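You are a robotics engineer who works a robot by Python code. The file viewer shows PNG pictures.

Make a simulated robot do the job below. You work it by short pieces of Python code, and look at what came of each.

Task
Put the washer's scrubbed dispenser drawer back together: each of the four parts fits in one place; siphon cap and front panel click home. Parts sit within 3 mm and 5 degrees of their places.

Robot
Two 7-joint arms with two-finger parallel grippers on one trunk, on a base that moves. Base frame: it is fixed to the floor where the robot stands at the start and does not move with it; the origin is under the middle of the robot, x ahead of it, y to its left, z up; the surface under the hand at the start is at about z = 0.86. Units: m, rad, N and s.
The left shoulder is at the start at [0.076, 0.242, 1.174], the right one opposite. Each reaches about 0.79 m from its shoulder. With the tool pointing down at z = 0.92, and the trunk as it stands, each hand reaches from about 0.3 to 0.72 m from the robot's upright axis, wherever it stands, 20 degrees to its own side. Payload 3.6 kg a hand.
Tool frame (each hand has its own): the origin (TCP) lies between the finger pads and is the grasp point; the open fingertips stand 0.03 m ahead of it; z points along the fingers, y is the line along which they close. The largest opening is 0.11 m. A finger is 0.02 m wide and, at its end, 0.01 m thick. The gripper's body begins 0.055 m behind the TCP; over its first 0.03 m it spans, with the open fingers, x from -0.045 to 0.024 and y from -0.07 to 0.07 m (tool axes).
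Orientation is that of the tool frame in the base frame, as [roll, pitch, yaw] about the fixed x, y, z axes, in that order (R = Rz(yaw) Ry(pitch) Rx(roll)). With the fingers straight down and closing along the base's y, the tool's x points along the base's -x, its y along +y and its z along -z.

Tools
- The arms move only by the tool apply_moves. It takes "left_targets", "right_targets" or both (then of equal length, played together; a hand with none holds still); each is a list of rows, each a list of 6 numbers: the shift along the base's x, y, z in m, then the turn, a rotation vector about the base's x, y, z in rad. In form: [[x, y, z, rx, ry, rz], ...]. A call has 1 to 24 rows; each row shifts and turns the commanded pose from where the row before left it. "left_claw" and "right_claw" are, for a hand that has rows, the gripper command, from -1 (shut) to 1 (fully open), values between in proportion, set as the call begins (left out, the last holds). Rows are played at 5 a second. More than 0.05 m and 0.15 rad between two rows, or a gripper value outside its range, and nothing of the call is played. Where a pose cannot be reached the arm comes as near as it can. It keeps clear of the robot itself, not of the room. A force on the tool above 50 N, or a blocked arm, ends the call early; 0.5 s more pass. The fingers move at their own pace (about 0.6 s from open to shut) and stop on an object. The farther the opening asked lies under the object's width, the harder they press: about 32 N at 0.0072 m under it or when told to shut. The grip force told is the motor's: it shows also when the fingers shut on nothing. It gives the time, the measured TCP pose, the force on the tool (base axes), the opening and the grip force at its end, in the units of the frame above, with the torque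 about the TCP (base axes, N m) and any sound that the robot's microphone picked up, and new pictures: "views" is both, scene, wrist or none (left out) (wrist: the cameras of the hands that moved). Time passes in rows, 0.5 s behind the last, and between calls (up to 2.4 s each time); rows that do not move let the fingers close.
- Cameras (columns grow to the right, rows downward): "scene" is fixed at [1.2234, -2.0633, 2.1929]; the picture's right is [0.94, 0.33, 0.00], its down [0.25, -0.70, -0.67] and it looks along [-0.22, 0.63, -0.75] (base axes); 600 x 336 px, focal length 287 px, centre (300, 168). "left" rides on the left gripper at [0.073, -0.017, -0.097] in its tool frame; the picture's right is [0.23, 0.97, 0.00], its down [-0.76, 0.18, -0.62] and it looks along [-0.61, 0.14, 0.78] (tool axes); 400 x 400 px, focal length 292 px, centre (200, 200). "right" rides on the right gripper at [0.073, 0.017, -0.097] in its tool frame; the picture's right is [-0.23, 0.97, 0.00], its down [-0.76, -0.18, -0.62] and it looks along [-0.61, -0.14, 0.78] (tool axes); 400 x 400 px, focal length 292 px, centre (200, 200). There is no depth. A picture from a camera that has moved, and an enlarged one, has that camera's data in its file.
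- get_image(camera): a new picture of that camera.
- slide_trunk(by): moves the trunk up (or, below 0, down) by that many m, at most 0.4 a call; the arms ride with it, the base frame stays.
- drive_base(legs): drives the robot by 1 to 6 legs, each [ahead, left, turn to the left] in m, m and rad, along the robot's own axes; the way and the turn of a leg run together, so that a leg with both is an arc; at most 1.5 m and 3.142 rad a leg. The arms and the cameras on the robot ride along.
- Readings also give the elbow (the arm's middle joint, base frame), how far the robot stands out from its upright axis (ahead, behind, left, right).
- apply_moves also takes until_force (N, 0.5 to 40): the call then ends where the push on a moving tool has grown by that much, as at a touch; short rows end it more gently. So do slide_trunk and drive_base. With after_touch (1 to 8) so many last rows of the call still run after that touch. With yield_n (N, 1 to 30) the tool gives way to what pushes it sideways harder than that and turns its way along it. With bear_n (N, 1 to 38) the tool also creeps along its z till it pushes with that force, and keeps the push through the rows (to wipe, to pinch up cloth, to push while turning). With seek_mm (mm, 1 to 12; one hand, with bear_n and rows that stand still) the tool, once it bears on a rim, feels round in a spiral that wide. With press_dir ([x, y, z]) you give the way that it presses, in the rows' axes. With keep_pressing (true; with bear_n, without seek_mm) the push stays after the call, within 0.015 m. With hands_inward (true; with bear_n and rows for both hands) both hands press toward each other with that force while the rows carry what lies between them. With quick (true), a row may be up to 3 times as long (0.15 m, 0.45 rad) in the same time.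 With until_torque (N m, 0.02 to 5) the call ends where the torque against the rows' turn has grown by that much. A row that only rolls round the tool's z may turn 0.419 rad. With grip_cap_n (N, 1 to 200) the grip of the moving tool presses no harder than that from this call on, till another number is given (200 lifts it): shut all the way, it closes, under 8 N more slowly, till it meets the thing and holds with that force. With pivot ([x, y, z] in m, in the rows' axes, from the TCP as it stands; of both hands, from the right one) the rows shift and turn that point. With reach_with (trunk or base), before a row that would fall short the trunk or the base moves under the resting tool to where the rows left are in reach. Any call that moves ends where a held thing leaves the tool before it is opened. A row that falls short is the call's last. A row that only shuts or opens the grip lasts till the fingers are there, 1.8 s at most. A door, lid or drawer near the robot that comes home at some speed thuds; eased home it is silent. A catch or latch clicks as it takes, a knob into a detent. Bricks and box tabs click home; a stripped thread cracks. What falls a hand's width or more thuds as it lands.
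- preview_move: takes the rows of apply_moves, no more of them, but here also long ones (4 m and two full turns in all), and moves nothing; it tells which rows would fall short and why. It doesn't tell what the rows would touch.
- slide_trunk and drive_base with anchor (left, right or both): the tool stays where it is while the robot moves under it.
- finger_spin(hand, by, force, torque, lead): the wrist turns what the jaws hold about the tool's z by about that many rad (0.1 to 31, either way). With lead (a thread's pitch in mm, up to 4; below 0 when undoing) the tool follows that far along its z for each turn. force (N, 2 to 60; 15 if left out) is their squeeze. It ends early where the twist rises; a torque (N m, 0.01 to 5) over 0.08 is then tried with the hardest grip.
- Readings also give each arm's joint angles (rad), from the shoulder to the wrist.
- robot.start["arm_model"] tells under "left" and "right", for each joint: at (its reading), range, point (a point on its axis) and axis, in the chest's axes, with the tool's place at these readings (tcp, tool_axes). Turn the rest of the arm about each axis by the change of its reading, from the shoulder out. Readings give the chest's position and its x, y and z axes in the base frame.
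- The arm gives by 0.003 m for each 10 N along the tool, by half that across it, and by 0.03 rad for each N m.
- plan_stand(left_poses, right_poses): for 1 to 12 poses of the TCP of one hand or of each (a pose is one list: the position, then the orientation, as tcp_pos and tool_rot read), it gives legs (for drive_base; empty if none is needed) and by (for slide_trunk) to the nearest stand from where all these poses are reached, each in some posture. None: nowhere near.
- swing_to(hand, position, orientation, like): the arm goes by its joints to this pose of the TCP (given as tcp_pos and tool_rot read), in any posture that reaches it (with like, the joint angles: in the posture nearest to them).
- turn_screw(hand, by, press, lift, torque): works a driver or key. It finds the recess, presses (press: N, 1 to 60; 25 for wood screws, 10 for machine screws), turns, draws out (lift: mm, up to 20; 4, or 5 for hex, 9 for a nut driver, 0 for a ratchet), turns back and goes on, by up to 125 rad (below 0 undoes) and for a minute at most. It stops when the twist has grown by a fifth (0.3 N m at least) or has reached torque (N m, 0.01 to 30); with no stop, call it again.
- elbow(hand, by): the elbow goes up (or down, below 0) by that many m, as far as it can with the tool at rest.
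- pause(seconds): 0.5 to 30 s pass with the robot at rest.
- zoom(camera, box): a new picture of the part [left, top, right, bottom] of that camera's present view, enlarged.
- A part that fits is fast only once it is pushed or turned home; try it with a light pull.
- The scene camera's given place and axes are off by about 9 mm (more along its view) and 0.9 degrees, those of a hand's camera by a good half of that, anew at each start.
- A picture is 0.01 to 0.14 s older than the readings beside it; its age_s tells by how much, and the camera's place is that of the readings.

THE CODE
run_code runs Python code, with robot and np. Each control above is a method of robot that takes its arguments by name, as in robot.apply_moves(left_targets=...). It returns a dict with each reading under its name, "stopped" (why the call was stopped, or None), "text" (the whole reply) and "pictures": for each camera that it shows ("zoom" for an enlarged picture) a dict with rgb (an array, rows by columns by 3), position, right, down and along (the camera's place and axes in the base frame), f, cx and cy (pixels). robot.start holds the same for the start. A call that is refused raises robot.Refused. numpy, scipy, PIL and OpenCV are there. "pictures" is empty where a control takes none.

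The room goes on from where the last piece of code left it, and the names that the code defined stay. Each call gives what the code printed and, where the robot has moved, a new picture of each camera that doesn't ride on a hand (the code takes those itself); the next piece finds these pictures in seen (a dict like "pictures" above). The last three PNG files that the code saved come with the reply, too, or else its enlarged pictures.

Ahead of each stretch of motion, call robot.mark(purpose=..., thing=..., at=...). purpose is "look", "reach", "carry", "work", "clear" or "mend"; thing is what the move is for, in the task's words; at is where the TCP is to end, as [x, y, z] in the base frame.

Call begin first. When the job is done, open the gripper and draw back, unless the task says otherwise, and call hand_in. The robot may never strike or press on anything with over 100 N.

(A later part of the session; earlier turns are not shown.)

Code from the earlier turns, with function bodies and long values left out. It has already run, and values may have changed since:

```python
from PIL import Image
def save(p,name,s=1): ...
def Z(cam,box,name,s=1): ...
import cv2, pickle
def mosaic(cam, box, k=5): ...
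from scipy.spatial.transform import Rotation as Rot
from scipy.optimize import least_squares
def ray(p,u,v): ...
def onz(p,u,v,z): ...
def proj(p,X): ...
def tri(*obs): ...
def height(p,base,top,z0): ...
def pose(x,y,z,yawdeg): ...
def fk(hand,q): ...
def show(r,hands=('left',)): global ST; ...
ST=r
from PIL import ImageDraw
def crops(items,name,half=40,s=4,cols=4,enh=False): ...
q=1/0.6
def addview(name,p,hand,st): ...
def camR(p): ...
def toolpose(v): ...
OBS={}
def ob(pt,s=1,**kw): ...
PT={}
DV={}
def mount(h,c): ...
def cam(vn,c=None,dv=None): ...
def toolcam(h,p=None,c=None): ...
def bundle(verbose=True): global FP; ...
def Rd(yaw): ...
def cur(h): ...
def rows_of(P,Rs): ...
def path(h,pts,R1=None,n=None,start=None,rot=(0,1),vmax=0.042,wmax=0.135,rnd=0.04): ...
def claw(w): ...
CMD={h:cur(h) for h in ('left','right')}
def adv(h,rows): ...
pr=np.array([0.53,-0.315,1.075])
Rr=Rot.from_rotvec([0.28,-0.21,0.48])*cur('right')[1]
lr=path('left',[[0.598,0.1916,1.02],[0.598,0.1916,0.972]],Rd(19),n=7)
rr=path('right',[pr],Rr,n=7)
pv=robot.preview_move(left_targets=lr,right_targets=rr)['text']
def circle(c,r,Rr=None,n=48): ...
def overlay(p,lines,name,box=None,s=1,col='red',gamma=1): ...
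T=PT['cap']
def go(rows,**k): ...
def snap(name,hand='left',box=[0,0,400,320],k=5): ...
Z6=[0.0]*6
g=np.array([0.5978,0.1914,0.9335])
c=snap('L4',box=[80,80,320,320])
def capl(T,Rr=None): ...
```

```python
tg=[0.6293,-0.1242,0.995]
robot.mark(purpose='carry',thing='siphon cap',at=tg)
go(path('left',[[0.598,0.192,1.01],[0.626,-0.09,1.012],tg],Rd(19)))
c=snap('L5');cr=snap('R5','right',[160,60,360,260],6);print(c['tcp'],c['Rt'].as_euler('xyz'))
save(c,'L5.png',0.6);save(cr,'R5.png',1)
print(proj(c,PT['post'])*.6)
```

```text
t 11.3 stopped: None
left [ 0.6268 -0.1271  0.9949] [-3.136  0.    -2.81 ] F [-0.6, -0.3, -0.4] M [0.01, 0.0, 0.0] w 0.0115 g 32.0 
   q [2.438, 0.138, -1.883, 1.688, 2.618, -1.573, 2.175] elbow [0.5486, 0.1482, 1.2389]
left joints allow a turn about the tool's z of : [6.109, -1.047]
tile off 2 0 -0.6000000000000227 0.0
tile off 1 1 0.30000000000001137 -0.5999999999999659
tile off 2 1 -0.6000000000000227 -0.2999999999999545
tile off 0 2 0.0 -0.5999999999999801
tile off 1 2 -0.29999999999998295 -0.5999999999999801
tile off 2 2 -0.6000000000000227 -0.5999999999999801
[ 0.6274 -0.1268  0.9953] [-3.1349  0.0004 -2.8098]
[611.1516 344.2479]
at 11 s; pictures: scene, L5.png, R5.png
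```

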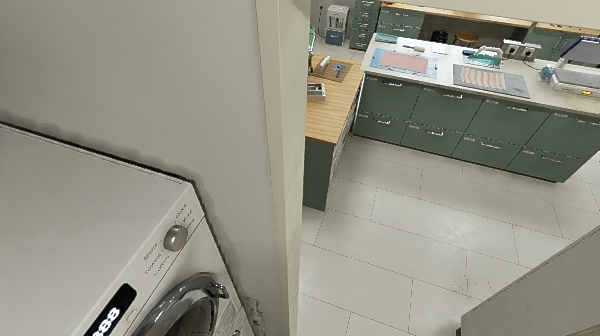

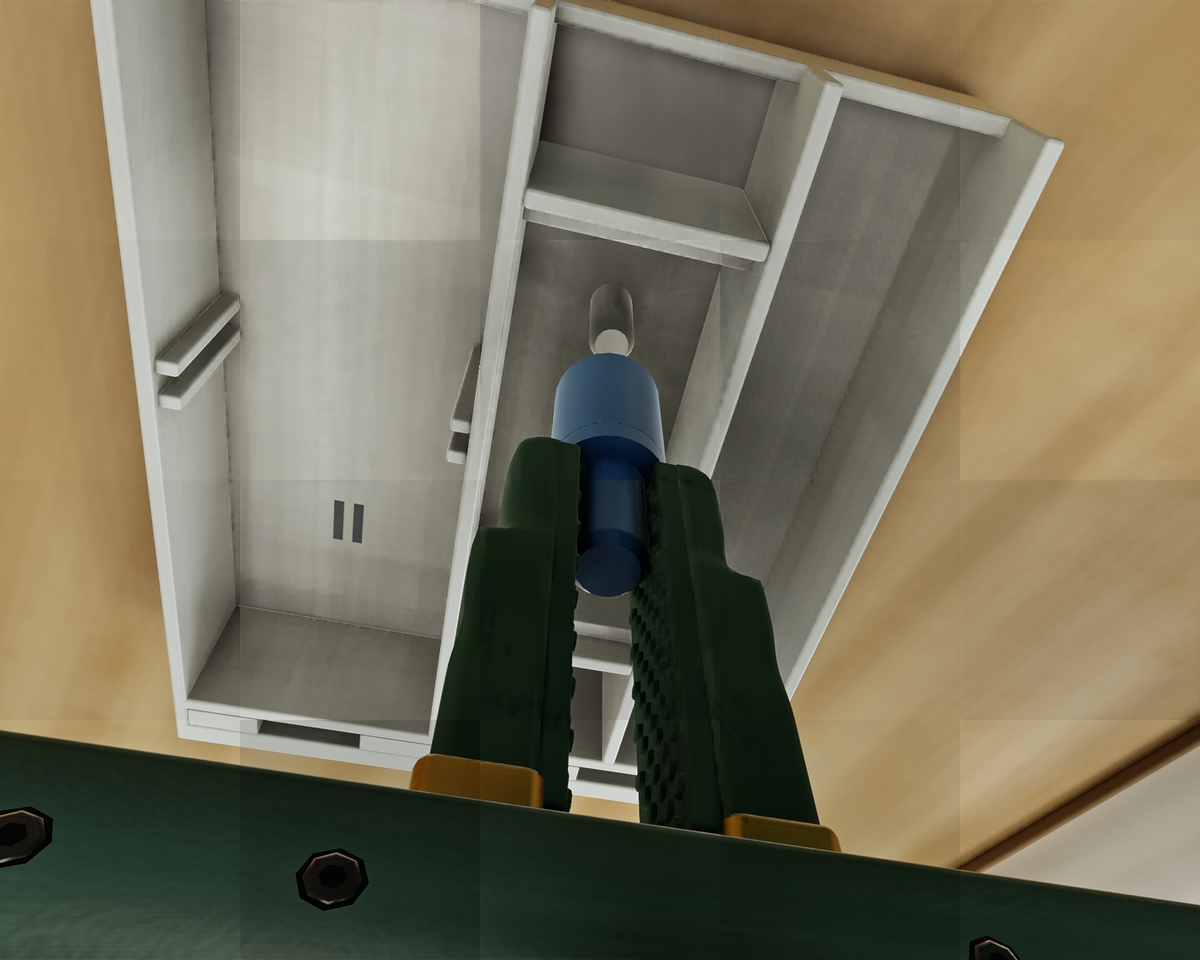

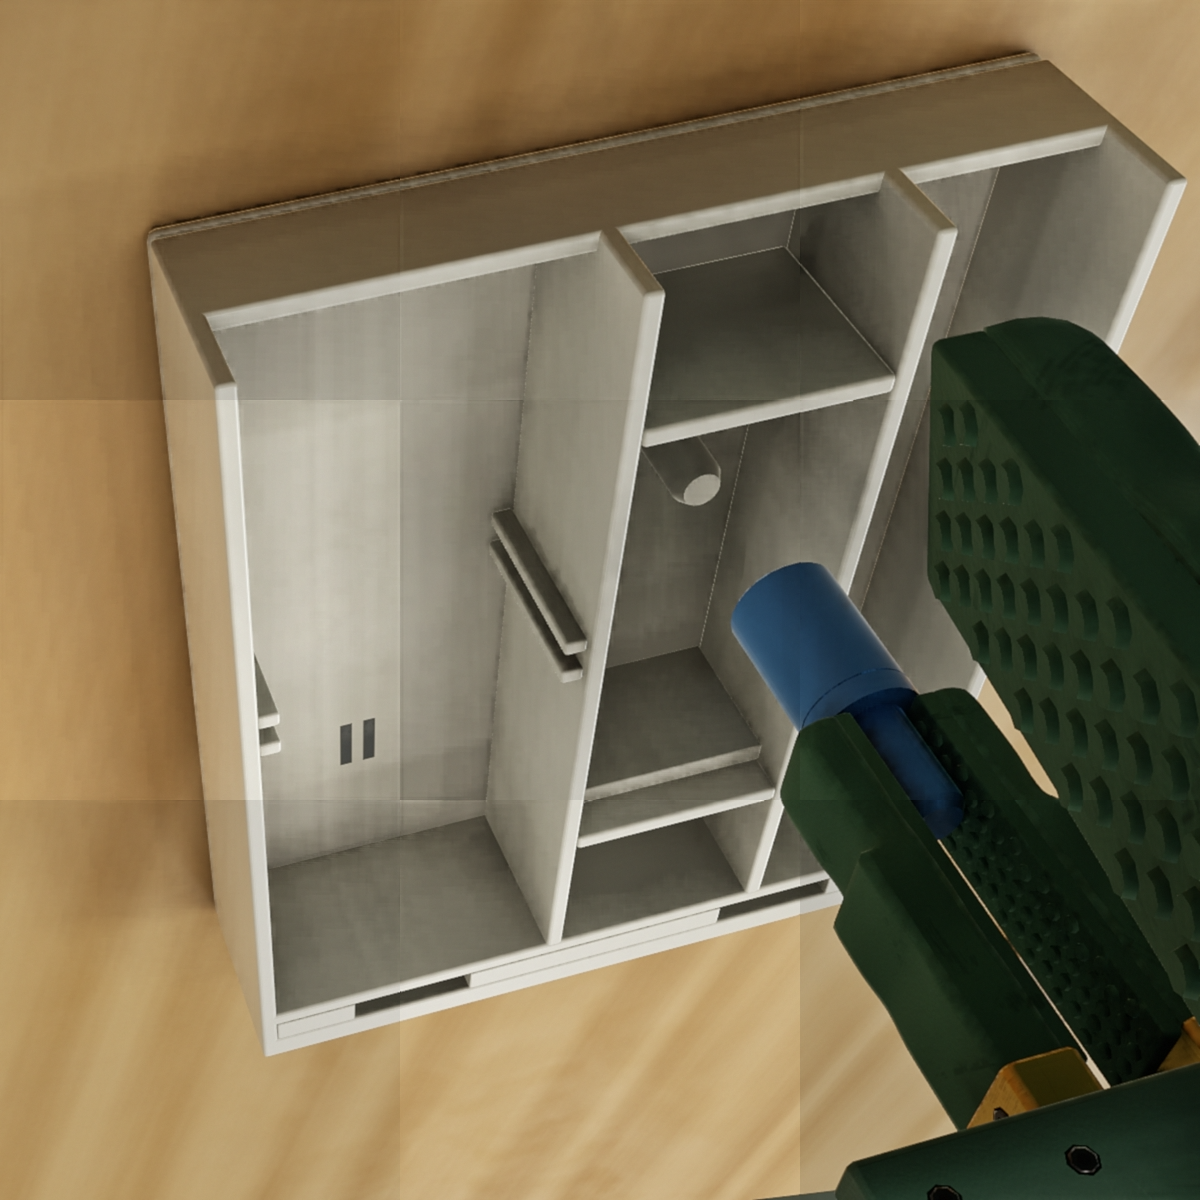

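```python
for k,uv in dict(fr=(178,738),fri=(188,725),frn=(187,709),s1a=(258,719),s1b=(361,734),s1c=(359,749),s1d=(257,734),c1d=(523,206),c1c=(765,262),post=(612,345),m1=(335,500),m2=(362,544),nl=(1064,141),ra=(177,377),rb=(182,398),rc=(449,430),rd=(447,450)).items(): ob(k,q,L5=uv)
for k,uv in dict(fr=(266,1056),fri=(278,1039),frn=(277,1025),s1a=(355,1005),s1b=(466,975),s1c=(471,987),s1d=(355,1018),s2a=(719,908),s2d=(717,921),c1d=(643,447),c1c=(891,390),post=(701.5,489.5),m1=(340,726),m2=(374,756),nr=(216,386),nl=(1187,179),c2c=(774,798),c2d=(579,848),ra=(279,723),rb=(280,741),rc=(565,655),rd=(562,673)).items(): ob(k,R5=uv)
ob('nl',R0=(783,143));ob('ra',R0=(335,724));ob('rb',R0=(346,735))
ob('rc',q,R2=(1076,225));ob('rd',q,R2=(1082,246));ob('ra',q,R2=(809,373));ob('rb',q,R2=(818,391))
bundle()
c=cam('L5');cr=cam('R5');print(c['tcp'])
Tt=np.array([0.0,0,0.0087]);T=c['tcp']+c['Rt'].apply(Tt);Ru=c['Rt']*Rot.from_rotvec([np.pi,0,0])
overlay(c,capl(T,Ru)+[circle(PT['post'],.004),circle(PT['post']-[0,0,.026],.006)],'o.png',s=1.6,gamma=0.7)
overlay(cr,capl(T,Ru)+[circle(PT['post'],.004)],'o2.png',s=2,gamma=0.7)
```

```text
cost 59.96537218677096 CAL {'left': array([ 4.4908, -1.5388, -1.5508,  3.6751, -3.0797,  1.8956]), 'right': array([-6.3805,  2.569 , 11.5251,  2.6305,  1.672 , -3.1641])} 
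sd [0.3148 0.3558 0.9362 1.9673 1.88   1.343  0.2752 0.3251 0.9274 1.6996 1.9273 1.3675 0.1041 0.9104] FP [0.0096 0.0295]
L0 [ 0.09 -0.09  0.14 -0.07  0.04 -0.28]
R0 [-0.06  0.17 -0.44  0.37  0.81  0.19]
L1 [-0.15  0.31 -0.44  0.37  0.25  0.56]
R1 [-0.24 -0.02  0.15 -0.21 -0.12  0.68]
L2 [-0.1   0.32  0.22  0.32  0.04 -0.27]
R2 [-0.41 -0.03  0.31  0.33 -0.14 -0.75]
L3 [-0.01 -0.18 -0.24 -0.02 -0.12  0.06]
R3 [ 0.71 -0.48  0.08  0.18 -0.48 -0.61]
L4 [ 0.  0. -0. -0. -0. -0.]
L5 [-0.34  0.1   0.25 -0.3  -0.21 -0.34]
R5 [ 0.72 -0.12 -0.09 -0.28  0.07 -0.13]
matA [0.5646 0.1608 0.865 ] {'L0': 0.6, 'L1': 0.2, 'L2': 0.4, 'L3': 0.4}
matB [0.8625 0.1377 0.8647] {'L0': 0.4, 'L1': 0.5, 'L2': 0.2}
cap [0.5975 0.1913 0.9246] {'L0': 1.0, 'L1': 0.2, 'L2': 0.3, 'L3': 0.5}
maxa [0.7678 0.2882 0.8693] {'L0': 0.4, 'L1': 0.0, 'L2': 0.3}
divr [0.8047 0.1862 0.9097] {'L0': 0.3, 'L1': 0.1, 'L2': 0.2}
divl [0.8098 0.2566 0.9103] {'L0': 0.1, 'L1': 0.3, 'L2': 0.3}
maxb [0.7271 0.3171 0.8692] {'L0': 0.2, 'L1': 0.1}
hole [0.7644 0.3268 0.8721] {'L0': 0.1, 'L1': 0.1}
barl [0.638  0.4    0.9198] {'L0': 0.6, 'L1': 0.5}
fr [ 0.8003 -0.1744  0.9084] {'R0': 0.6, 'R1': 1.3, 'R2': 1.1, 'R3': 1.5, 'L5': 1.0, 'R5': 0.4}
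fri [ 0.7928 -0.1734  0.9085] {'R0': 1.3, 'R1': 0.7, 'R2': 1.3, 'R3': 0.6, 'L5': 0.3, 'R5': 0.8}
frn [ 0.7862 -0.1757  0.9084] {'R0': 1.3, 'R1': 0.2, 'R2': 2.1, 'R3': 0.3, 'L5': 0.4, 'R5': 1.1}
s1d [ 0.7855 -0.1543  0.9086] {'R0': 0.2, 'R1': 0.4, 'R2': 1.5, 'R3': 2.0, 'L5': 0.5, 'R5': 0.4}
nr [ 0.6039 -0.2447  0.907 ] {'R0': 1.3, 'R2': 1.2, 'R3': 0.8, 'R5': 1.7}
m1 [ 0.7256 -0.1642  0.8629] {'R0': 1.4, 'R1': 1.2, 'R3': 1.4, 'L5': 1.4, 'R5': 0.4}
m2 [ 0.7368 -0.1505  0.8623] {'R0': 1.9, 'R1': 1.1, 'R3': 0.4, 'L5': 0.9, 'R5': 0.3}
c2c [ 0.7039 -0.0707  0.9085] {'R0': 0.8, 'R1': 3.1, 'L1': 0.7, 'R3': 2.3, 'R5': 1.0}
c2d [ 0.7213 -0.1177  0.9077] {'R0': 1.2, 'R1': 0.3, 'R2': 1.5, 'R3': 0.4, 'R5': 1.6}
fl [ 0.7399 -0.0057  0.9077] {'R0': 0.5, 'L1': 0.1, 'R3': 0.7}
fli [ 0.734  -0.0114  0.9083] {'R0': 0.6, 'L1': 0.6}
s2c [ 0.7412 -0.0307  0.9081] {'R0': 0.4, 'L1': 0.3, 'R3': 0.2}
s2d [ 0.7515 -0.0603  0.9086] {'R0': 0.6, 'L1': 0.9, 'R3': 0.9, 'R5': 0.6}
s1a [ 0.7808 -0.1557  0.9074] {'R3': 0.9, 'R0': 5.2, 'L5': 2.7, 'R5': 1.2}
s1b [ 0.7713 -0.1268  0.9064] {'R3': 1.7, 'R0': 0.7, 'L5': 2.7, 'R5': 2.0}
s1c [ 0.7745 -0.1251  0.9088] {'R3': 0.6, 'R0': 0.5, 'L5': 0.9, 'R5': 0.6}
s2a [ 0.7476 -0.0615  0.9071] {'R3': 1.6, 'R0': 0.3, 'R5': 1.1}
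s2b [ 0.7379 -0.0323  0.9065] {'R3': 0.5, 'R0': 0.4}
post [ 0.629 -0.124  0.89 ] {'R3': 0.5, 'R0': 0.6, 'L5': 0.5, 'R5': 0.2}
c1d [ 0.6079 -0.1582  0.9079] {'R3': 1.2, 'R0': 1.1, 'L5': 1.2, 'R5': 0.4}
c1c [ 0.5911 -0.1104  0.9074] {'R3': 0.2, 'R0': 1.5, 'L5': 0.6, 'R5': 0.4}
nl [ 0.5431 -0.0762  0.9079] {'L5': 0.6, 'R5': 0.3, 'R0': 1.4}
ra [ 0.6827 -0.2076  0.906 ] {'L5': 0.8, 'R5': 0.9, 'R0': 0.9, 'R2': 0.8}
rb [ 0.6881 -0.2055  0.9052] {'L5': 2.0, 'R5': 1.0, 'R0': 0.5, 'R2': 1.2}
rc [ 0.6613 -0.1491  0.9066] {'L5': 0.9, 'R5': 1.1, 'R2': 0.9}
rd [ 0.6663 -0.1472  0.9065] {'L5': 1.3, 'R5': 1.5, 'R2': 1.4}
[ 0.6271 -0.1267  0.9956]
o.png [856, 422, 1158, 1049] 1.6
o2.png [633, 423, 1010, 898] 2
at 11 s; pictures: o.png, o2.png
```

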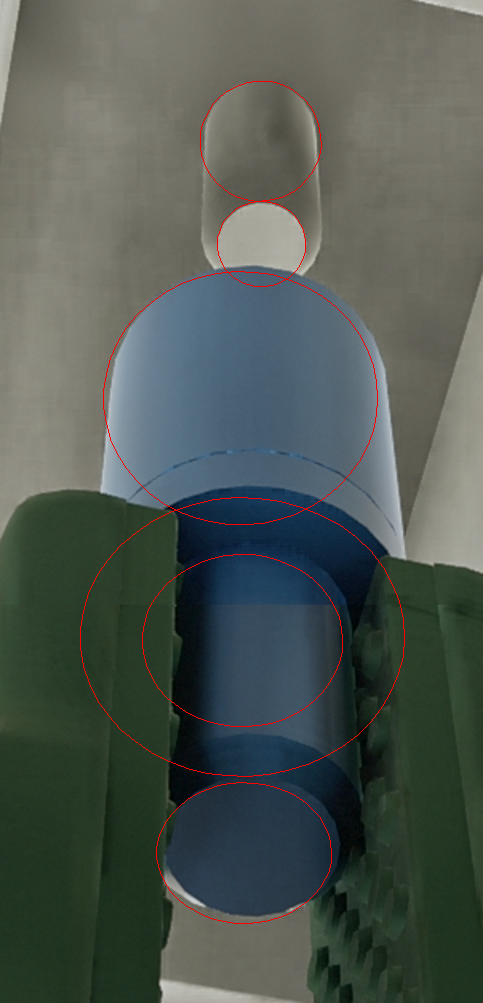

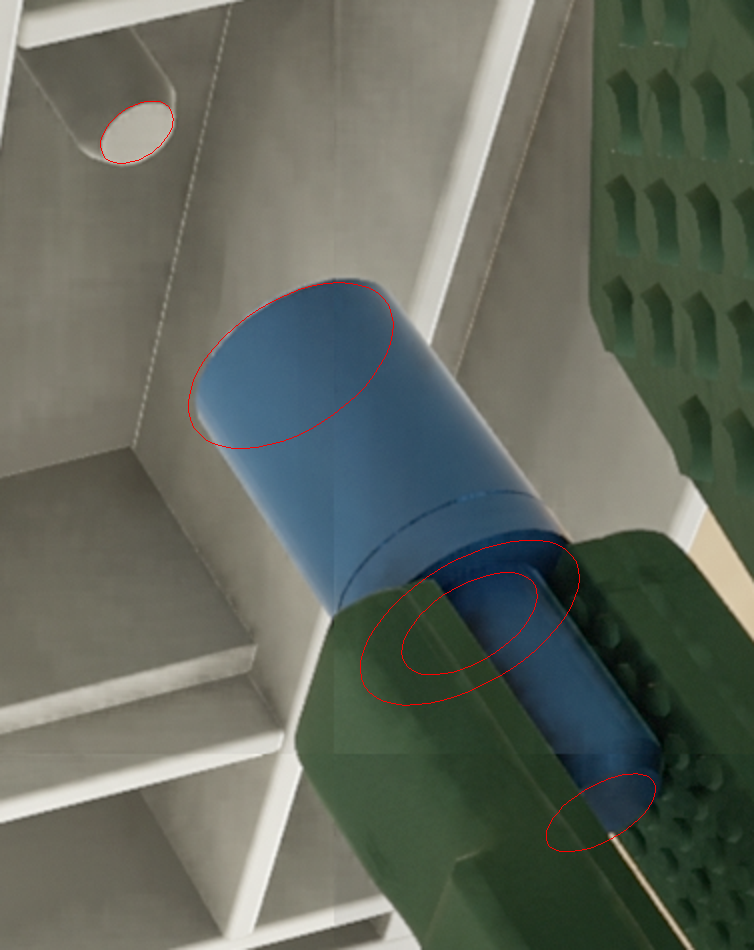

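```python
tg=[0.6296,-0.1244,0.9605]
robot.mark(purpose='carry',thing='siphon cap',at=tg)
go(path('left',[tg],Rd(19),n=3,start=(c['tcp'],c['Rt'])))
def locate(vn,pts,s=1):
    X=np.array([PT[k] for k in pts]);uv=np.array(list(pts.values()),float)*s
    r=least_squares(lambda d:np.r_[((proj(cam(vn,dv=d),X)-uv)/1.3).ravel(),d[:3]/0.0006,d[3:]/0.001],np.zeros(6),x_scale=0.001,loss='soft_l1')
    DV[vn]=r.x;print(vn,'dv',r.x*1000,'res',np.round(r.fun[:-6]*1.3,1));return cam(vn)
c=snap('L6');cr6=snap('R6','right',[160,60,360,260],6);print(c['tcp'],c['Rt'].as_euler('xyz'))
def shift(a,b,box):
    g=lambda p:cv2.cvtColor(p['rgb'][box[1]:box[3],box[0]:box[2]],cv2.COLOR_RGB2GRAY).astype('float32')
    W=np.eye(2,3,dtype='float32');_,W=cv2.findTransformECC(g(a),g(b),W,cv2.MOTION_TRANSLATION,(3,100,1e-5),None,9);return W[:,2]
sh=shift(cr,cr6,[100,180,390,395]);print('right view shift',sh)
c2=dict(cr,rgb=cr6['rgb'],cx=cr['cx']+sh[0],cy=cr['cy']+sh[1])
Tt=np.array([0.0004,0.0006,0.0087]);T=c['tcp']+c['Rt'].apply(Tt);Ru=c['Rt']*Rot.from_rotvec([np.pi,0,0]);print('cap bottom',T-Ru.apply([0,0,.058]))
Tw=np.r_[PT['post'][:2],T[2]]
overlay(c,capl(Tw)+[circle(PT[k],.0005) for k in ('c1d','c1c','ra','rb','rc','rd','m1','m2')],'o.png',s=1,gamma=0.7)
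overlay(c2,capl(Tw)+[circle(PT['post'],.004)],'o2.png',s=3,gamma=0.7)
```

```text
t 12.6 stopped: None
left [ 0.6307 -0.1234  0.9594] [ 3.139 -0.001 -2.811] F [-0.5, 0.7, 0.1] M [0.02, -0.01, 0.01] w 0.0115 g 33.1 
   q [2.375, 0.134, -1.92, 1.716, 2.525, -1.51, 2.175] elbow [0.5586, 0.1471, 1.2225]
left joints allow a turn about the tool's z of : [6.109, -1.222]
tile off 2 0 -0.6000000000000227 0.0
tile off 1 1 0.30000000000001137 -0.5999999999999659
tile off 2 1 -0.6000000000000227 -0.2999999999999545
tile off 0 2 0.0 -0.5999999999999801
tile off 1 2 -0.29999999999998295 -0.5999999999999801
tile off 2 2 -0.6000000000000227 -0.5999999999999801
[ 0.6313 -0.1239  0.9601] [ 3.1386  0.0004 -2.8108]
right view shift [0.5044 0.1329]
cap bottom [ 0.6307 -0.1232  0.8934]
o.png [100, 327, 1376, 1052] 1
o2.png [611, 408, 918, 764] 3
at 13 s; pictures: scene, o.png, o2.png
```

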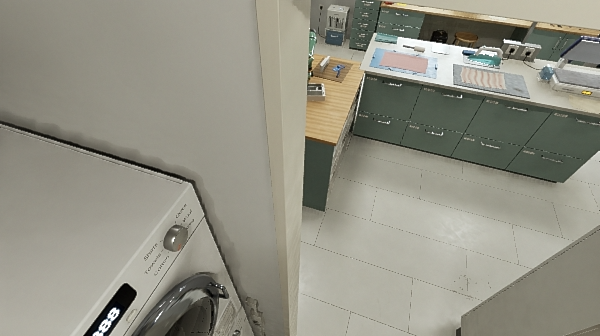

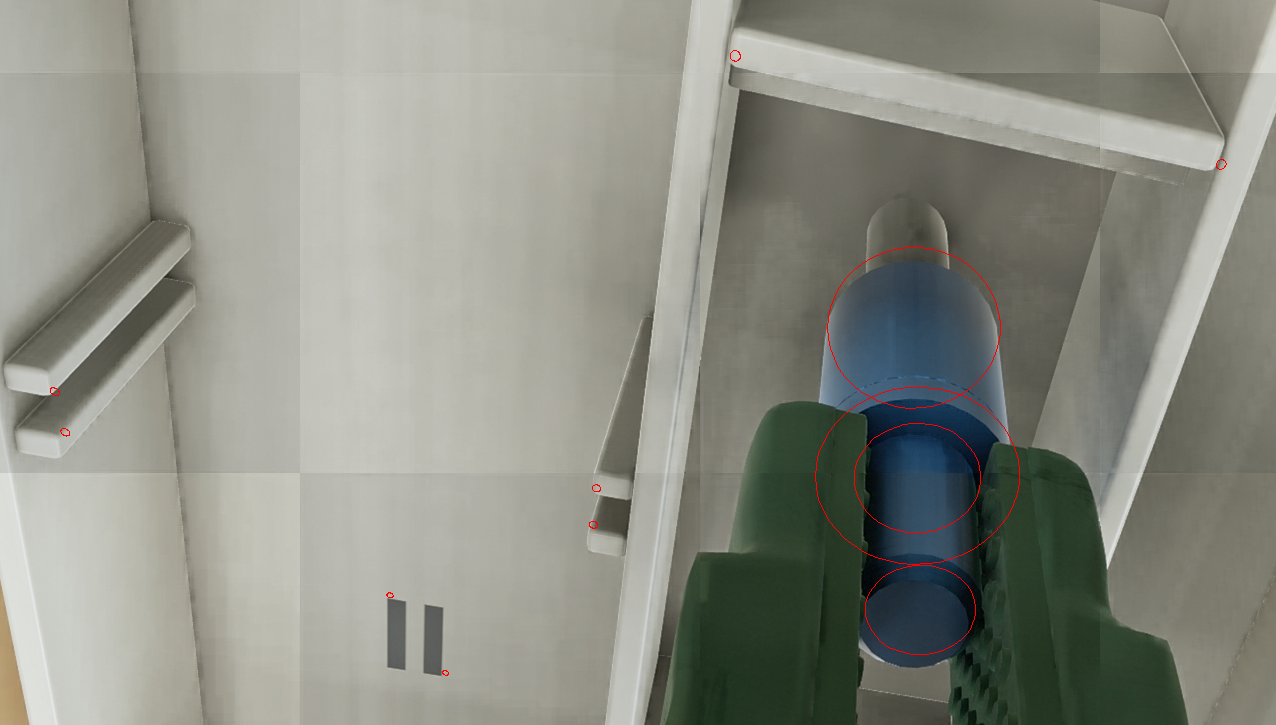

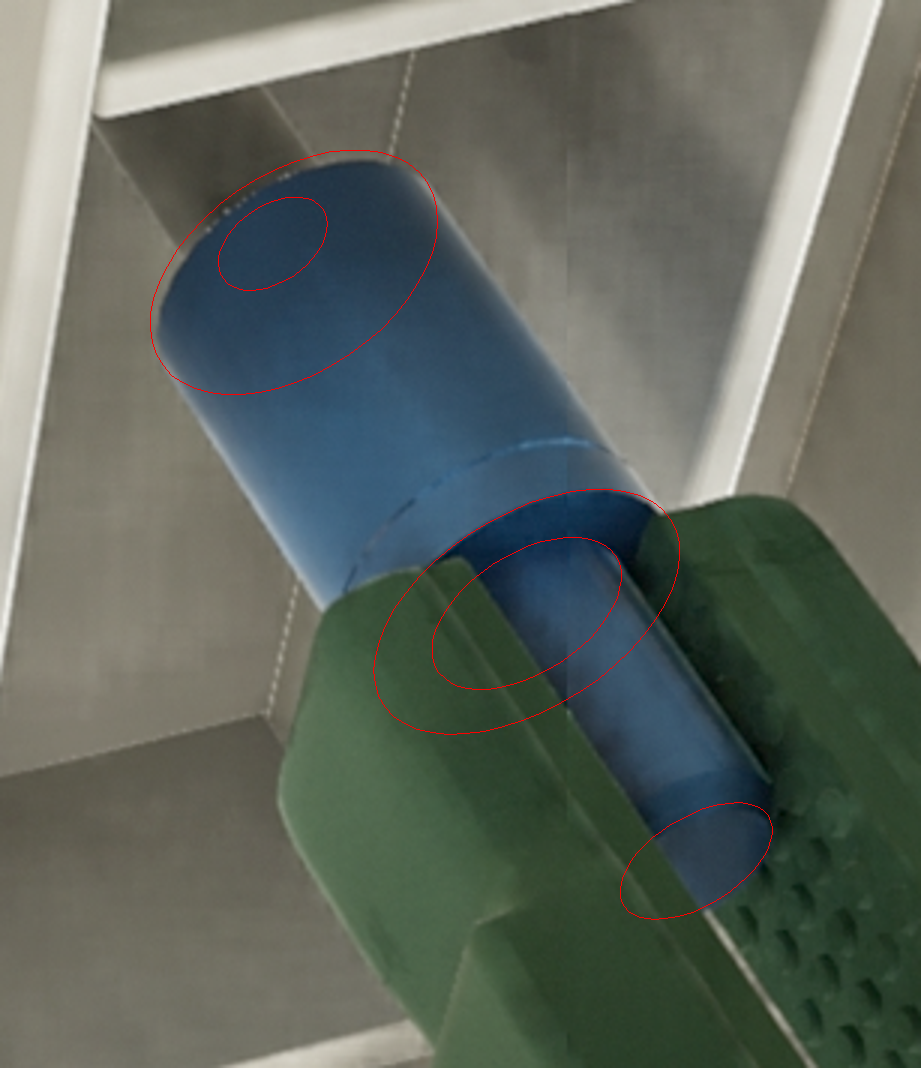

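```python
robot.mark(purpose='work',thing='siphon cap',at=[0.6296,-0.1244,0.929])
rows=[[-0.0007,-0.0005,-0.003,0,0,0]]+[[0,0,-0.005,0,0,0]]*4+[[0,0,-0.0025,0,0,0]]*5
r=go(rows,until_force=12);print(r['text'][:200])
```

```text
t 15.0 stopped: None
left [ 0.6287 -0.1252  0.9293] [ 3.138  0.002 -2.81 ] F [-0.8, 1.5, 8.9] M [0.03, -0.02, -0.01] w 0.0115 g 32.1 
   q [2.321, 0.124, -1.95, 1.738, 2.436, -1.447, 2.187] elbow [0.5648, 0.1411, 1.2085]
left joints allow a turn about the tool's z of : [6.109, -1.222]
heard : snap
time: 15.0
left_tcp_pos: [0.6287, -0.1252, 0.9293]
left_tool_rot: [3.138, 0.002, -2.81]
left_contact_force: [-0.8, 1.5, 8.9]
left_moment: [0.03, -0.02, -0.01]
left_gripper_width: 0.0115
left_finger_fo
at 15 s; pictures: scene
```

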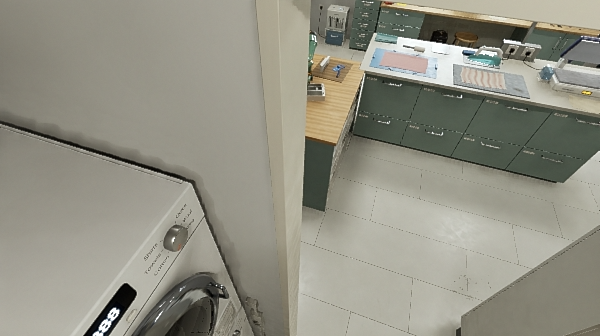

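```python
import io,contextlib
def rsnap():
    with contextlib.redirect_stdout(io.StringIO()): return mosaic('right',[160,60,360,260],6)
ra=rsnap()
robot.mark(purpose='work',thing='siphon cap',at=[0.629,-0.125,0.931])
r=go([[0,0,0.0025,0,0,0],[0,0,0.0018,0,0,0],Z6,Z6])
rb=rsnap()
print('drawer shift',shift(cr,ra,[100,180,390,395]),shift(cr,rb,[100,180,390,395]),'far end',shift(cr,rb,[200,850,390,1100]))
Image.fromarray(np.hstack([ra['rgb'][200:800,500:1000],rb['rgb'][200:800,500:1000]])).save('o.png')
```

```text
t 15.8 stopped: None
left [ 0.6285 -0.1253  0.9293] [ 3.138  0.004 -2.81 ] F [1.2, 1.1, 0.9] M [-0.01, -0.04, 0.0] w 0.0115 g 31.7 
   q [2.323, 0.124, -1.948, 1.742, 2.436, -1.445, 2.189] elbow [0.5648, 0.1411, 1.2085]
left_mean force : [0.87, 0.79, 2.27]
right_mean force : [0.38, 0.01, 0.09]
left joints allow a turn about the tool's z of : [6.109, -1.222]
drawer shift [-1.5355 -0.0625] [-2.5663 -2.7097] far end [-0.5655 -1.6183]
at 16 s; pictures: scene, o.png
```

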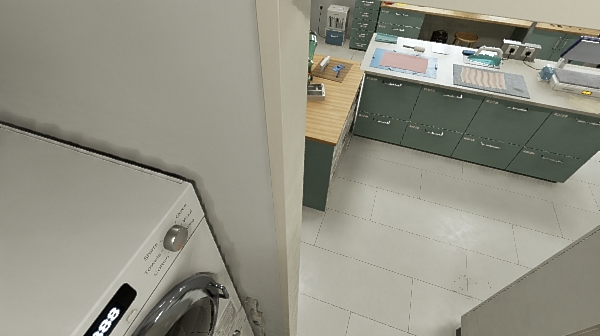

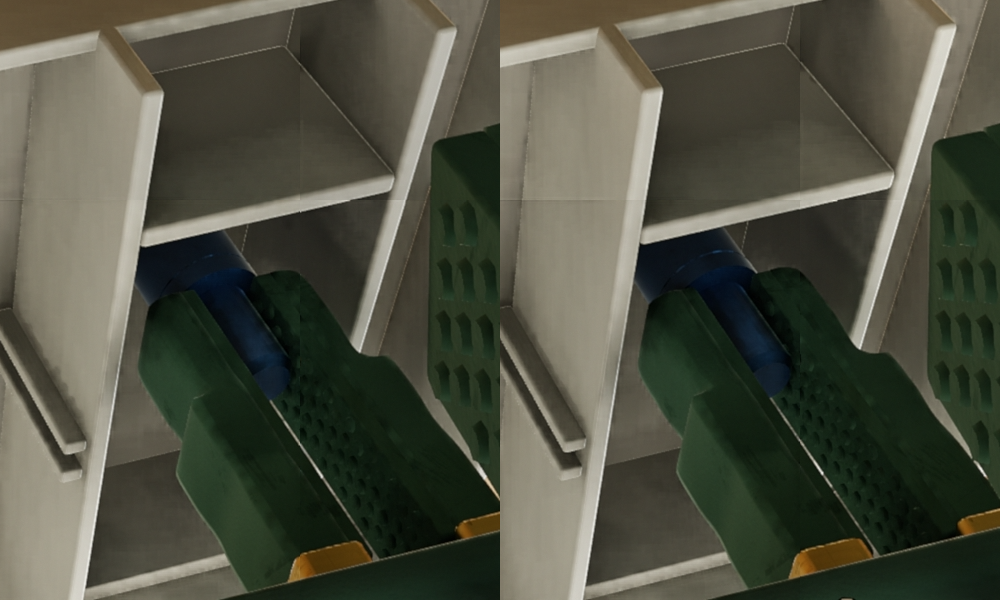

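```python
r=go([[0,0,0.0027,0,0,0],Z6,Z6,Z6])
rb=rsnap()
print('drawer shift',shift(cr,rb,[100,180,390,395]),'near left',shift(cr,rb,[850,30,1190,300]),'far end',shift(cr,rb,[200,850,390,1100]))
Image.fromarray(np.hstack([ra['rgb'][200:800,500:1000],rb['rgb'][200:800,500:1000]])).save('o.png')
```

```text
t 16.7 stopped: None
left [ 0.6308 -0.1234  0.9312] [ 3.138 -0.004 -2.812] F [-0.3, -0.8, -2.3] M [-0.05, 0.12, 0.01] w 0.0115 g 32.0 
   q [2.325, 0.127, -1.946, 1.74, 2.445, -1.45, 2.183] elbow [0.566, 0.148, 1.2094]
left_mean force : [-0.15, 0.06, -3.0]
right_mean force : [0.07, 0.12, -0.02]
left joints allow a turn about the tool's z of : [6.109, -1.222]
drawer shift [4.3321 1.7261] near left [9.5256 2.1418] far end [ 2.2192 -0.9047]
at 17 s; pictures: scene, o.png
```

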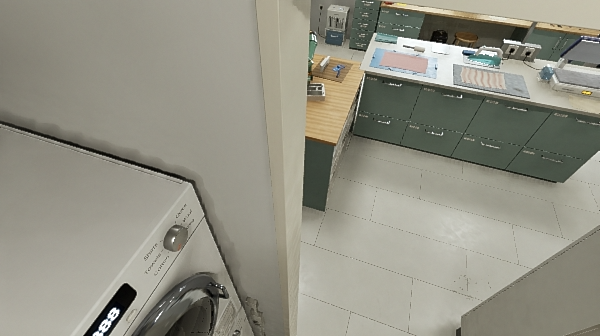

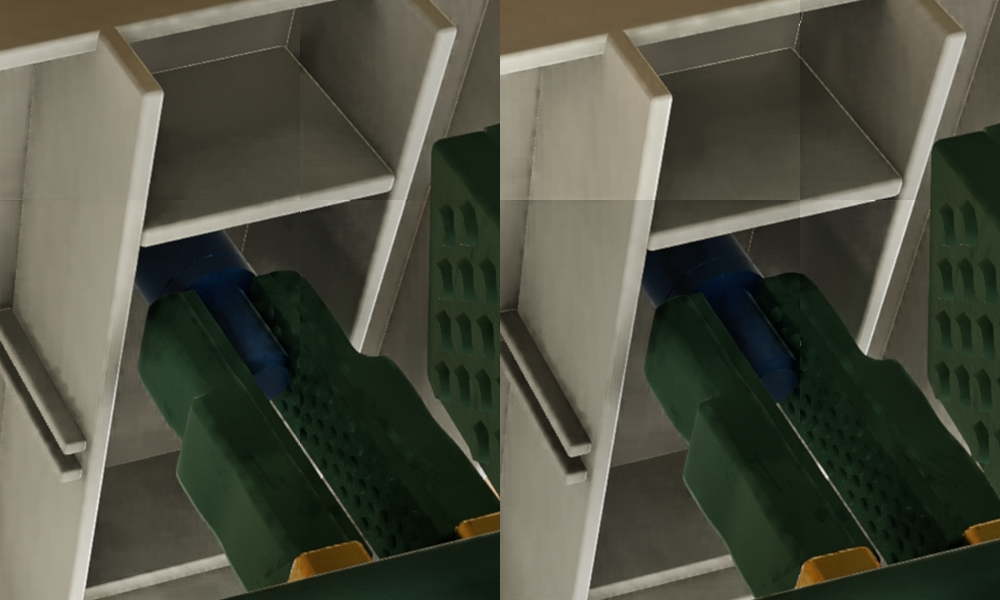

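```python
def maxpts(x):
    # x: pos(3) of near-edge middle on top face, rotvec(3), W,L,hole,t0,t1,tw,th
    W,Ln,ho,t0,t1,tw,th=x[6:13]
    P=dict(a=(0,-W/2,0),b=(0,W/2,0),c=(Ln,W/2,0),d=(Ln,-W/2,0),h=(ho,0,0),ta=(t0,-tw/2,th),tb=(t0,tw/2,th),tc=(t1,tw/2,th),td=(t1,-tw/2,th),ba=(t0,-tw/2,0),bb=(t0,tw/2,0),bc=(t1,tw/2,0),bd=(t1,-tw/2,0))
    Rm=Rot.from_rotvec(x[3:6]);return {k:x[:3]+Rm.apply(v) for k,v in P.items()}
MO={'L0':dict(a=(423.5,585),b=(519,521),c=(702,691),d=(610,745),h=(520.7,599.5),ta=(526,686),tb=(590,647),tc=(608,663),td=(544,703),ba=(527,653),bb=(589,614)),
    'L1':dict(a=(1343.5,826.3),b=(1475,737),h=(1457.3,844.7),ba=(868*q,550*q),ta=(879*q,569*q))}
def fitmax(x0):
    cs={n:cam(n) for n in MO}
    def res(x):
        P=maxpts(x);return np.concatenate([proj(cs[n],P[k])-uv for n in MO for k,uv in MO[n].items()])
    s=least_squares(res,x0,x_scale=0.001,loss='soft_l1',f_scale=2);print(s.x,'euler',Rot.from_rotvec(s.x[3:6]).as_euler('xyz',degrees=True),'\nres',np.round(s.fun,1),'\nsd',np.sqrt(np.diag(np.linalg.inv(s.jac.T@s.jac))));return s.x
XM=fitmax(np.array([.747,.303,.869,0,0,.95,.05,.115,.03,.052,.062,.032,.02]))
print(maxpts(XM))
ax=(PT['fr']-PT['nr']+PT['fl']-PT['nl']);ay=PT['fl']-PT['fr']+PT['nl']-PT['nr'];print(np.degrees(np.arctan2(ax[1],ax[0])),np.degrees(np.arctan2(ay[1],ay[0]))-90)
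Rw=Rot.from_euler('z',19.7,degrees=True)
for k in ('c1d','c1c','c2c','c2d','ra','rb','rc','rd','fr','fl','nr','nl','fri','frn','fli','s1d','s1c','s2d','s2c'): print(k,Rw.inv().apply(PT[k]-PT['post'])*1000)
X,e=tri((cam('R5'),759,758),(cam('R1'),1177*q,197*q));print('ledge',X,e,Rw.inv().apply(X-PT['post'])*1000)
```

```text
[ 0.7472  0.3025  0.8698  0.0063 -0.0644  0.9452  0.0495  0.1164  0.0303  0.053   0.0638  0.0328  0.0203] euler [-1.3125 -3.3236 54.2109] 
res [-0.5  0.4 -0.6  0.1  0.2  0.6 -1.5  0.6  0.2 -0.   0.4  1.1  1.   0.4  0.5  0.2 -0.  -0.8 -0.3 -1.1  0.5 -1.4  0.4  0.2 -0.5  0.4 -0.6  0.3  3.1
 -0.7 -1.2 -0.6] 
sd [0.0004 0.0003 0.0007 0.0137 0.0103 0.0073 0.0004 0.0012 0.0004 0.0004 0.0005 0.0004 0.0005]
{'a': array([0.7673, 0.288 , 0.8704]), 'b': array([0.7272, 0.3169, 0.8692]), 'c': array([0.7952, 0.4112, 0.876 ]), 'd': array([0.8353, 0.3822, 0.8771]), 'h': array([0.7649, 0.327 , 0.8715]), 'ta': array([0.7904, 0.3351, 0.8935]), 'tb': array([0.7638, 0.3543, 0.8927]), 'tc': array([0.7701, 0.363 , 0.8934]), 'td': array([0.7967, 0.3438, 0.8941]), 'ba': array([0.7915, 0.3358, 0.8732]), 'bb': array([0.7649, 0.355 , 0.8725]), 'bc': array([0.7712, 0.3637, 0.8731]), 'bd': array([0.7978, 0.3445, 0.8739])}
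19.704623863248806 19.763627716325075
c1d [-31.3766 -25.1372  17.8138]
c1c [-31.1168  25.5546  17.3515]
c2c [88.4827 24.9701 18.4375]
c2d [ 89.0134 -25.1749  17.6303]
ra [ 22.3831 -96.7606  15.912 ]
rb [ 28.202  -96.6499  15.1561]
rc [ 21.9513 -34.4744  16.5447]
rd [ 27.3347 -34.4273  16.4196]
fr [ 144.236  -105.1813   18.3327]
fl [144.3079  74.026   17.6884]
nr [ -64.3195 -105.1375   16.9949]
nl [-64.7893  73.9485  17.8279]
fri [ 137.5384 -101.6887   18.5058]
frn [ 130.6005 -101.633    18.3472]
fli [136.8578  70.6444  18.3055]
s1d [137.1097 -81.2786  18.5487]
s1c [136.5778 -50.0881  18.7509]
s2d [136.7608  18.6972  18.525 ]
s2c [137.0622  50.0276  18.0839]
ledge [ 0.7005 -0.0712  0.8981] [0.04, 0.04] [85.0936 25.5791  8.0738]
at 17 s; pictures: none, as the robot has not moved
```

```python
robot.mark(purpose='clear',thing='siphon cap',at=[0.63,-0.124,0.985])
go([[0,0,-0.0022,0,0,0]])
def maxgrasp(x,h):
    Rm=Rot.from_rotvec(x[3:6]);M=Rm.as_matrix();y=M[:,0];z=-M[:,2]
    return x[:3]+Rm.apply([(x[9]+x[10])/2,0,h]),Rot.from_matrix(np.c_[np.cross(y,z),y,z])
pg,Rg=maxgrasp(XM,0.072);print(pg,Rg.as_euler('xyz'))
p0=cur('left')[0]
rows=[Z6,Z6]+path('left',[[p0[0],p0[1],1.0],[pg[0],pg[1]-0.005,1.005],pg],Rg,rot=(0.1,0.9),rnd=0.03)
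pv=robot.preview_move(left_targets=rows)['text'];print(len(rows),pv)
if 'every row' in pv:
    go(rows[:5],left_claw=claw(0.023))
    robot.mark(purpose='reach',thing='MAX insert',at=list(pg))
    go(rows[5:])
    c=snap('L7');save(c,'L7.png',0.6)
    print({k:np.round(proj(c,v)) for k,v in maxpts(XM).items()})
    cr7=rsnap();save(cr7,'R7.png',0.7);print(shift(cr,cr7,[100,180,390,395]),shift(cr,cr7,[850,30,1190,300]),shift(cr,cr7,[200,850,390,1100]))
    overlay(c,[],'o.png',box=[500,400,1500,1000],s=1.2,gamma=0.8)
```

```text
t 17.2 stopped: None
left [ 0.6303 -0.1242  0.9293] [ 3.139 -0.001 -2.808] F [0.1, -0.4, -2.4] M [-0.03, 0.0, 0.02] w 0.0115 g 31.9 
   q [2.323, 0.127, -1.948, 1.74, 2.438, -1.447, 2.185] elbow [0.566, 0.148, 1.2094]
left joints allow a turn about the tool's z of : [6.109, -1.222]
[0.7776 0.3473 0.945 ] [3.0836 0.0229 2.5156]
19 every row is in reach
t 18.9 stopped: None
left [ 0.6383 -0.1019  1.0017] [ 3.136  0.003 -2.856] F [0.2, -0.8, -0.5] M [0.0, 0.0, -0.01] w 0.0223 g 0.1 
   q [2.44, 0.204, -1.887, 1.702, 2.628, -1.62, 2.103] elbow [0.5458, 0.1699, 1.2397]
left joints allow a turn about the tool's z of : [6.109, -1.222]
t 22.2 stopped: None
left [0.7764 0.3465 0.9464] [3.086 0.023 2.518] F [-0.6, -0.2, 0.5] M [0.03, 0.02, -0.01] w 0.0223 g 0.0 
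   q [2.012, 0.981, -1.641, 1.203, 2.253, -1.998, 0.253] elbow [0.4774, 0.3741, 1.1038]
left joints allow a turn about the tool's z of : [3.665, -2.967]
{'a': array([542., 733.]), 'b': array([557., 341.]), 'c': array([1532.,  572.]), 'd': array([1376.,  900.]), 'h': array([798., 608.]), 'ta': array([946., 841.]), 'tb': array([1008.,  589.]), 'tc': array([1104.,  611.]), 'td': array([1032.,  858.]), 'ba': array([951., 759.]), 'bb': array([1007.,  521.]), 'bc': array([1095.,  541.]), 'bd': array([1030.,  775.])}
[-1.4745  0.2495] [-1.1468 -0.3397] [-0.5771 -0.1304]
o.png [500, 400, 1500, 1000] 1.2
at 22 s; pictures: scene, L7.png, R7.png, o.png
```

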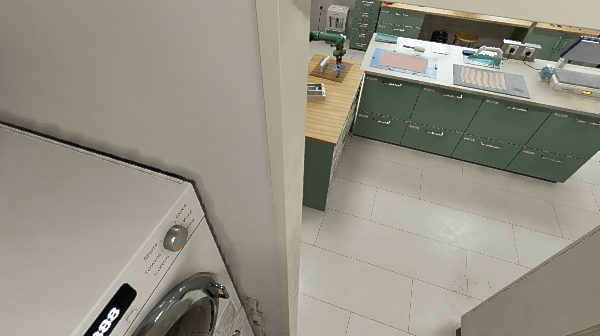

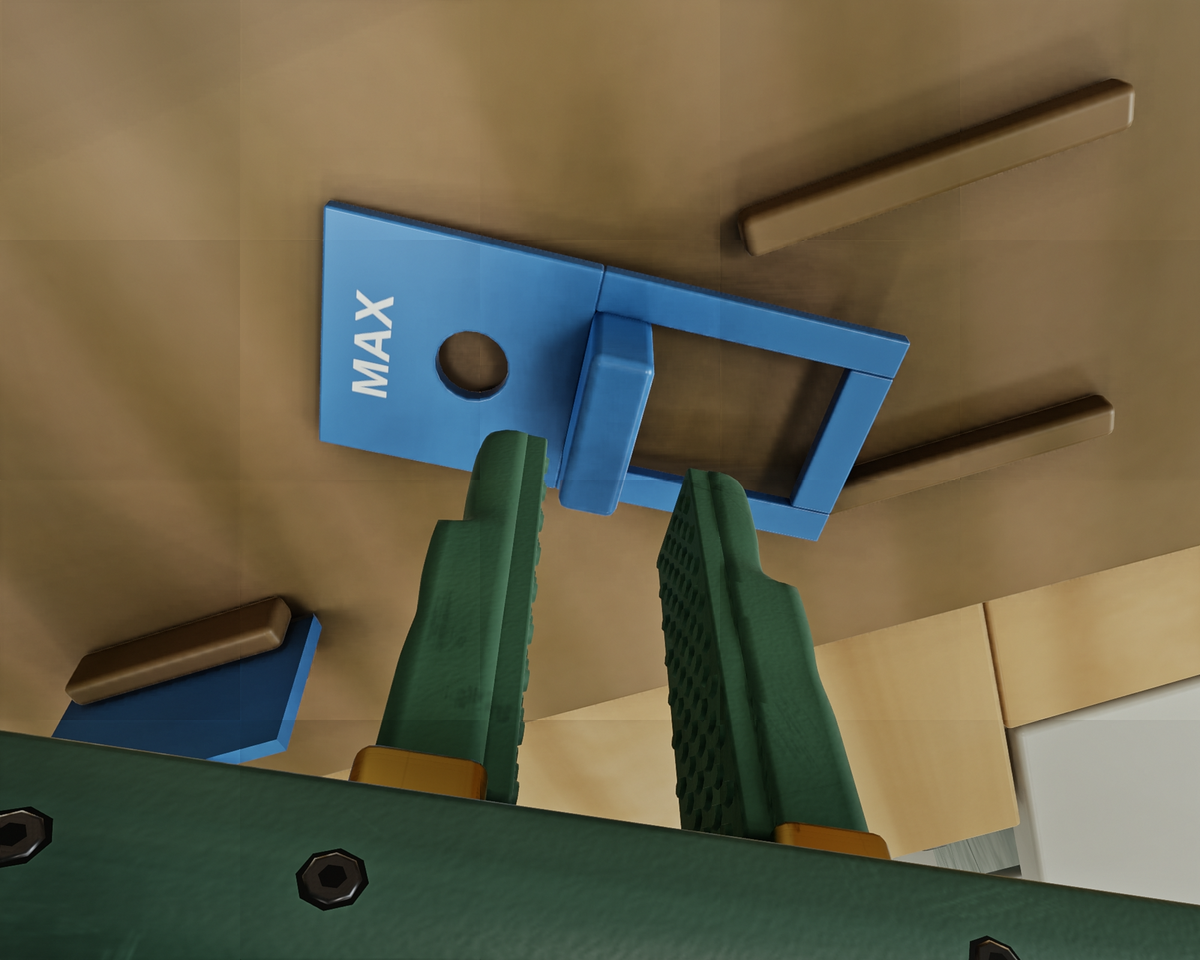

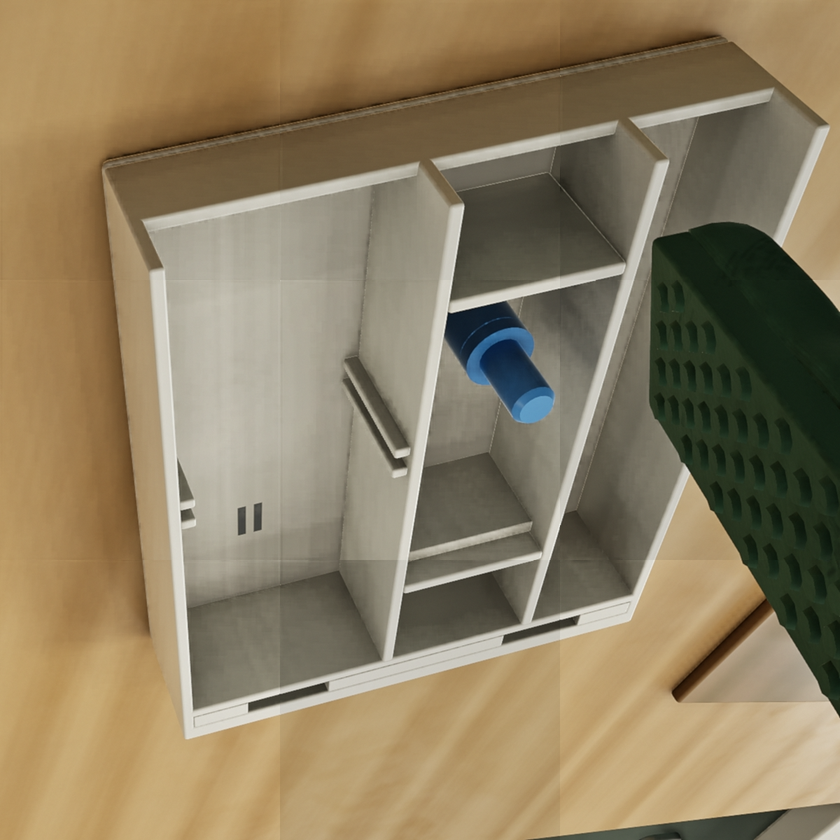

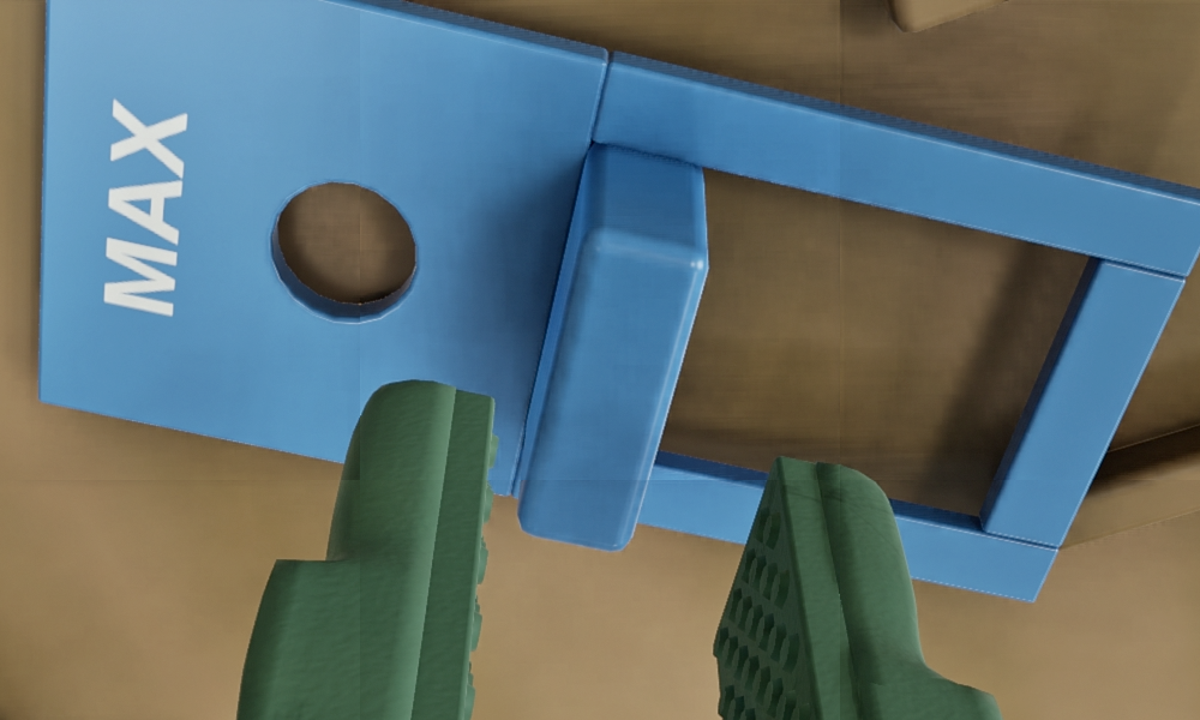

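```python
MO['L7']=dict(a=(533.5,734.5),b=(543.5,343),c=(1517,571),d=(1362.5,901.5),h=(787,609.5),ta=(930,843),tb=(993,601),tc=(1091,621),td=(1022,860),bb=(992,517),bc=(1087,539))
ob('maxa',L7=MO['L7']['a']);ob('maxb',L7=MO['L7']['b']);ob('hole',L7=MO['L7']['h']);ob('maxc',L7=MO['L7']['c'],L0=MO['L0']['c']);ob('maxd',L7=MO['L7']['d'],L0=MO['L0']['d']);ob('divl',q,L7=(275,740))
for k in ('s1a','s1b','s2a','s2b'): OBS.pop(k)
bundle(False);print(DV['L7']*1000,PT['divl'],PT['divr'],PT['post'])
XM=fitmax(XM);c=cam('L7');pg,Rg=maxgrasp(XM,0.033);print(pg,Rg.as_euler('xyz'),c['tcp'],c['Rt'].as_euler('xyz'))
def maxlines(x):
    P=maxpts(x);return [np.array([P[k] for k in l]) for l in (['a','b','c','d','a'],['ta','tb','tc','td','ta'],['tb','bb','bc','tc'])]+[circle(P['h'],.0075,Rot.from_rotvec(x[3:6]))]
overlay(c,maxlines(XM),'o.png',s=1.1)
```

```text
cost 47.62937404653762 CAL {'left': array([ 4.5346, -1.3618, -1.5922,  3.8018, -4.1301,  1.4645]), 'right': array([-6.2724,  2.5742, 11.5745,  1.827 ,  1.8063, -3.2471])} 
sd [0.2837 0.3149 0.936  1.6325 1.6115 1.2409 0.2714 0.322  0.9233 1.6528 1.904  1.3233 0.1035 0.9051] FP [0.0096 0.0295]
[-0.0686  0.2317 -0.1029  0.0337  0.0421  0.0968] [0.8091 0.256  0.9112] [0.8037 0.1857 0.9109] [ 0.6289 -0.1241  0.8903]
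[ 0.7465  0.3018  0.8708  0.0268 -0.0633  0.9502  0.0496  0.1147  0.0301  0.0524  0.0636  0.0324  0.0204] euler [-0.2835 -3.7784 54.4704] 
res [-0.1 -0.4 -0.3  0.2 -0.2 -0.  -2.2 -1.   0.6 -0.3 -0.2  0.5 -0.4  1.   0.   1.6  0.4 -0.6  0.2 -2.2  0.2 -1.4  0.5 -0.3  0.4  0.3  0.1 -0.2  4.1
 -2.1 -1.4 -1.4 -0.  -0.1  0.  -0.3  0.7 -0.1 -0.  -1.  -0.  -0.1  1.7  1.4 -3.4 -4.6  0.2 -2.2  0.3  2.3  1.4  6.8 -1.3  5.8] 
sd [0.0001 0.0001 0.0002 0.0051 0.0039 0.0017 0.0002 0.0002 0.0001 0.0001 0.0001 0.0002 0.0003]
[0.7788 0.3472 0.9075] [3.0756 0.0049 2.5212] [0.7763 0.3465 0.9459] [3.0865 0.0249 2.5177]
o.png [483, 292, 1567, 950] 1.1
at 22 s; pictures: o.png
```

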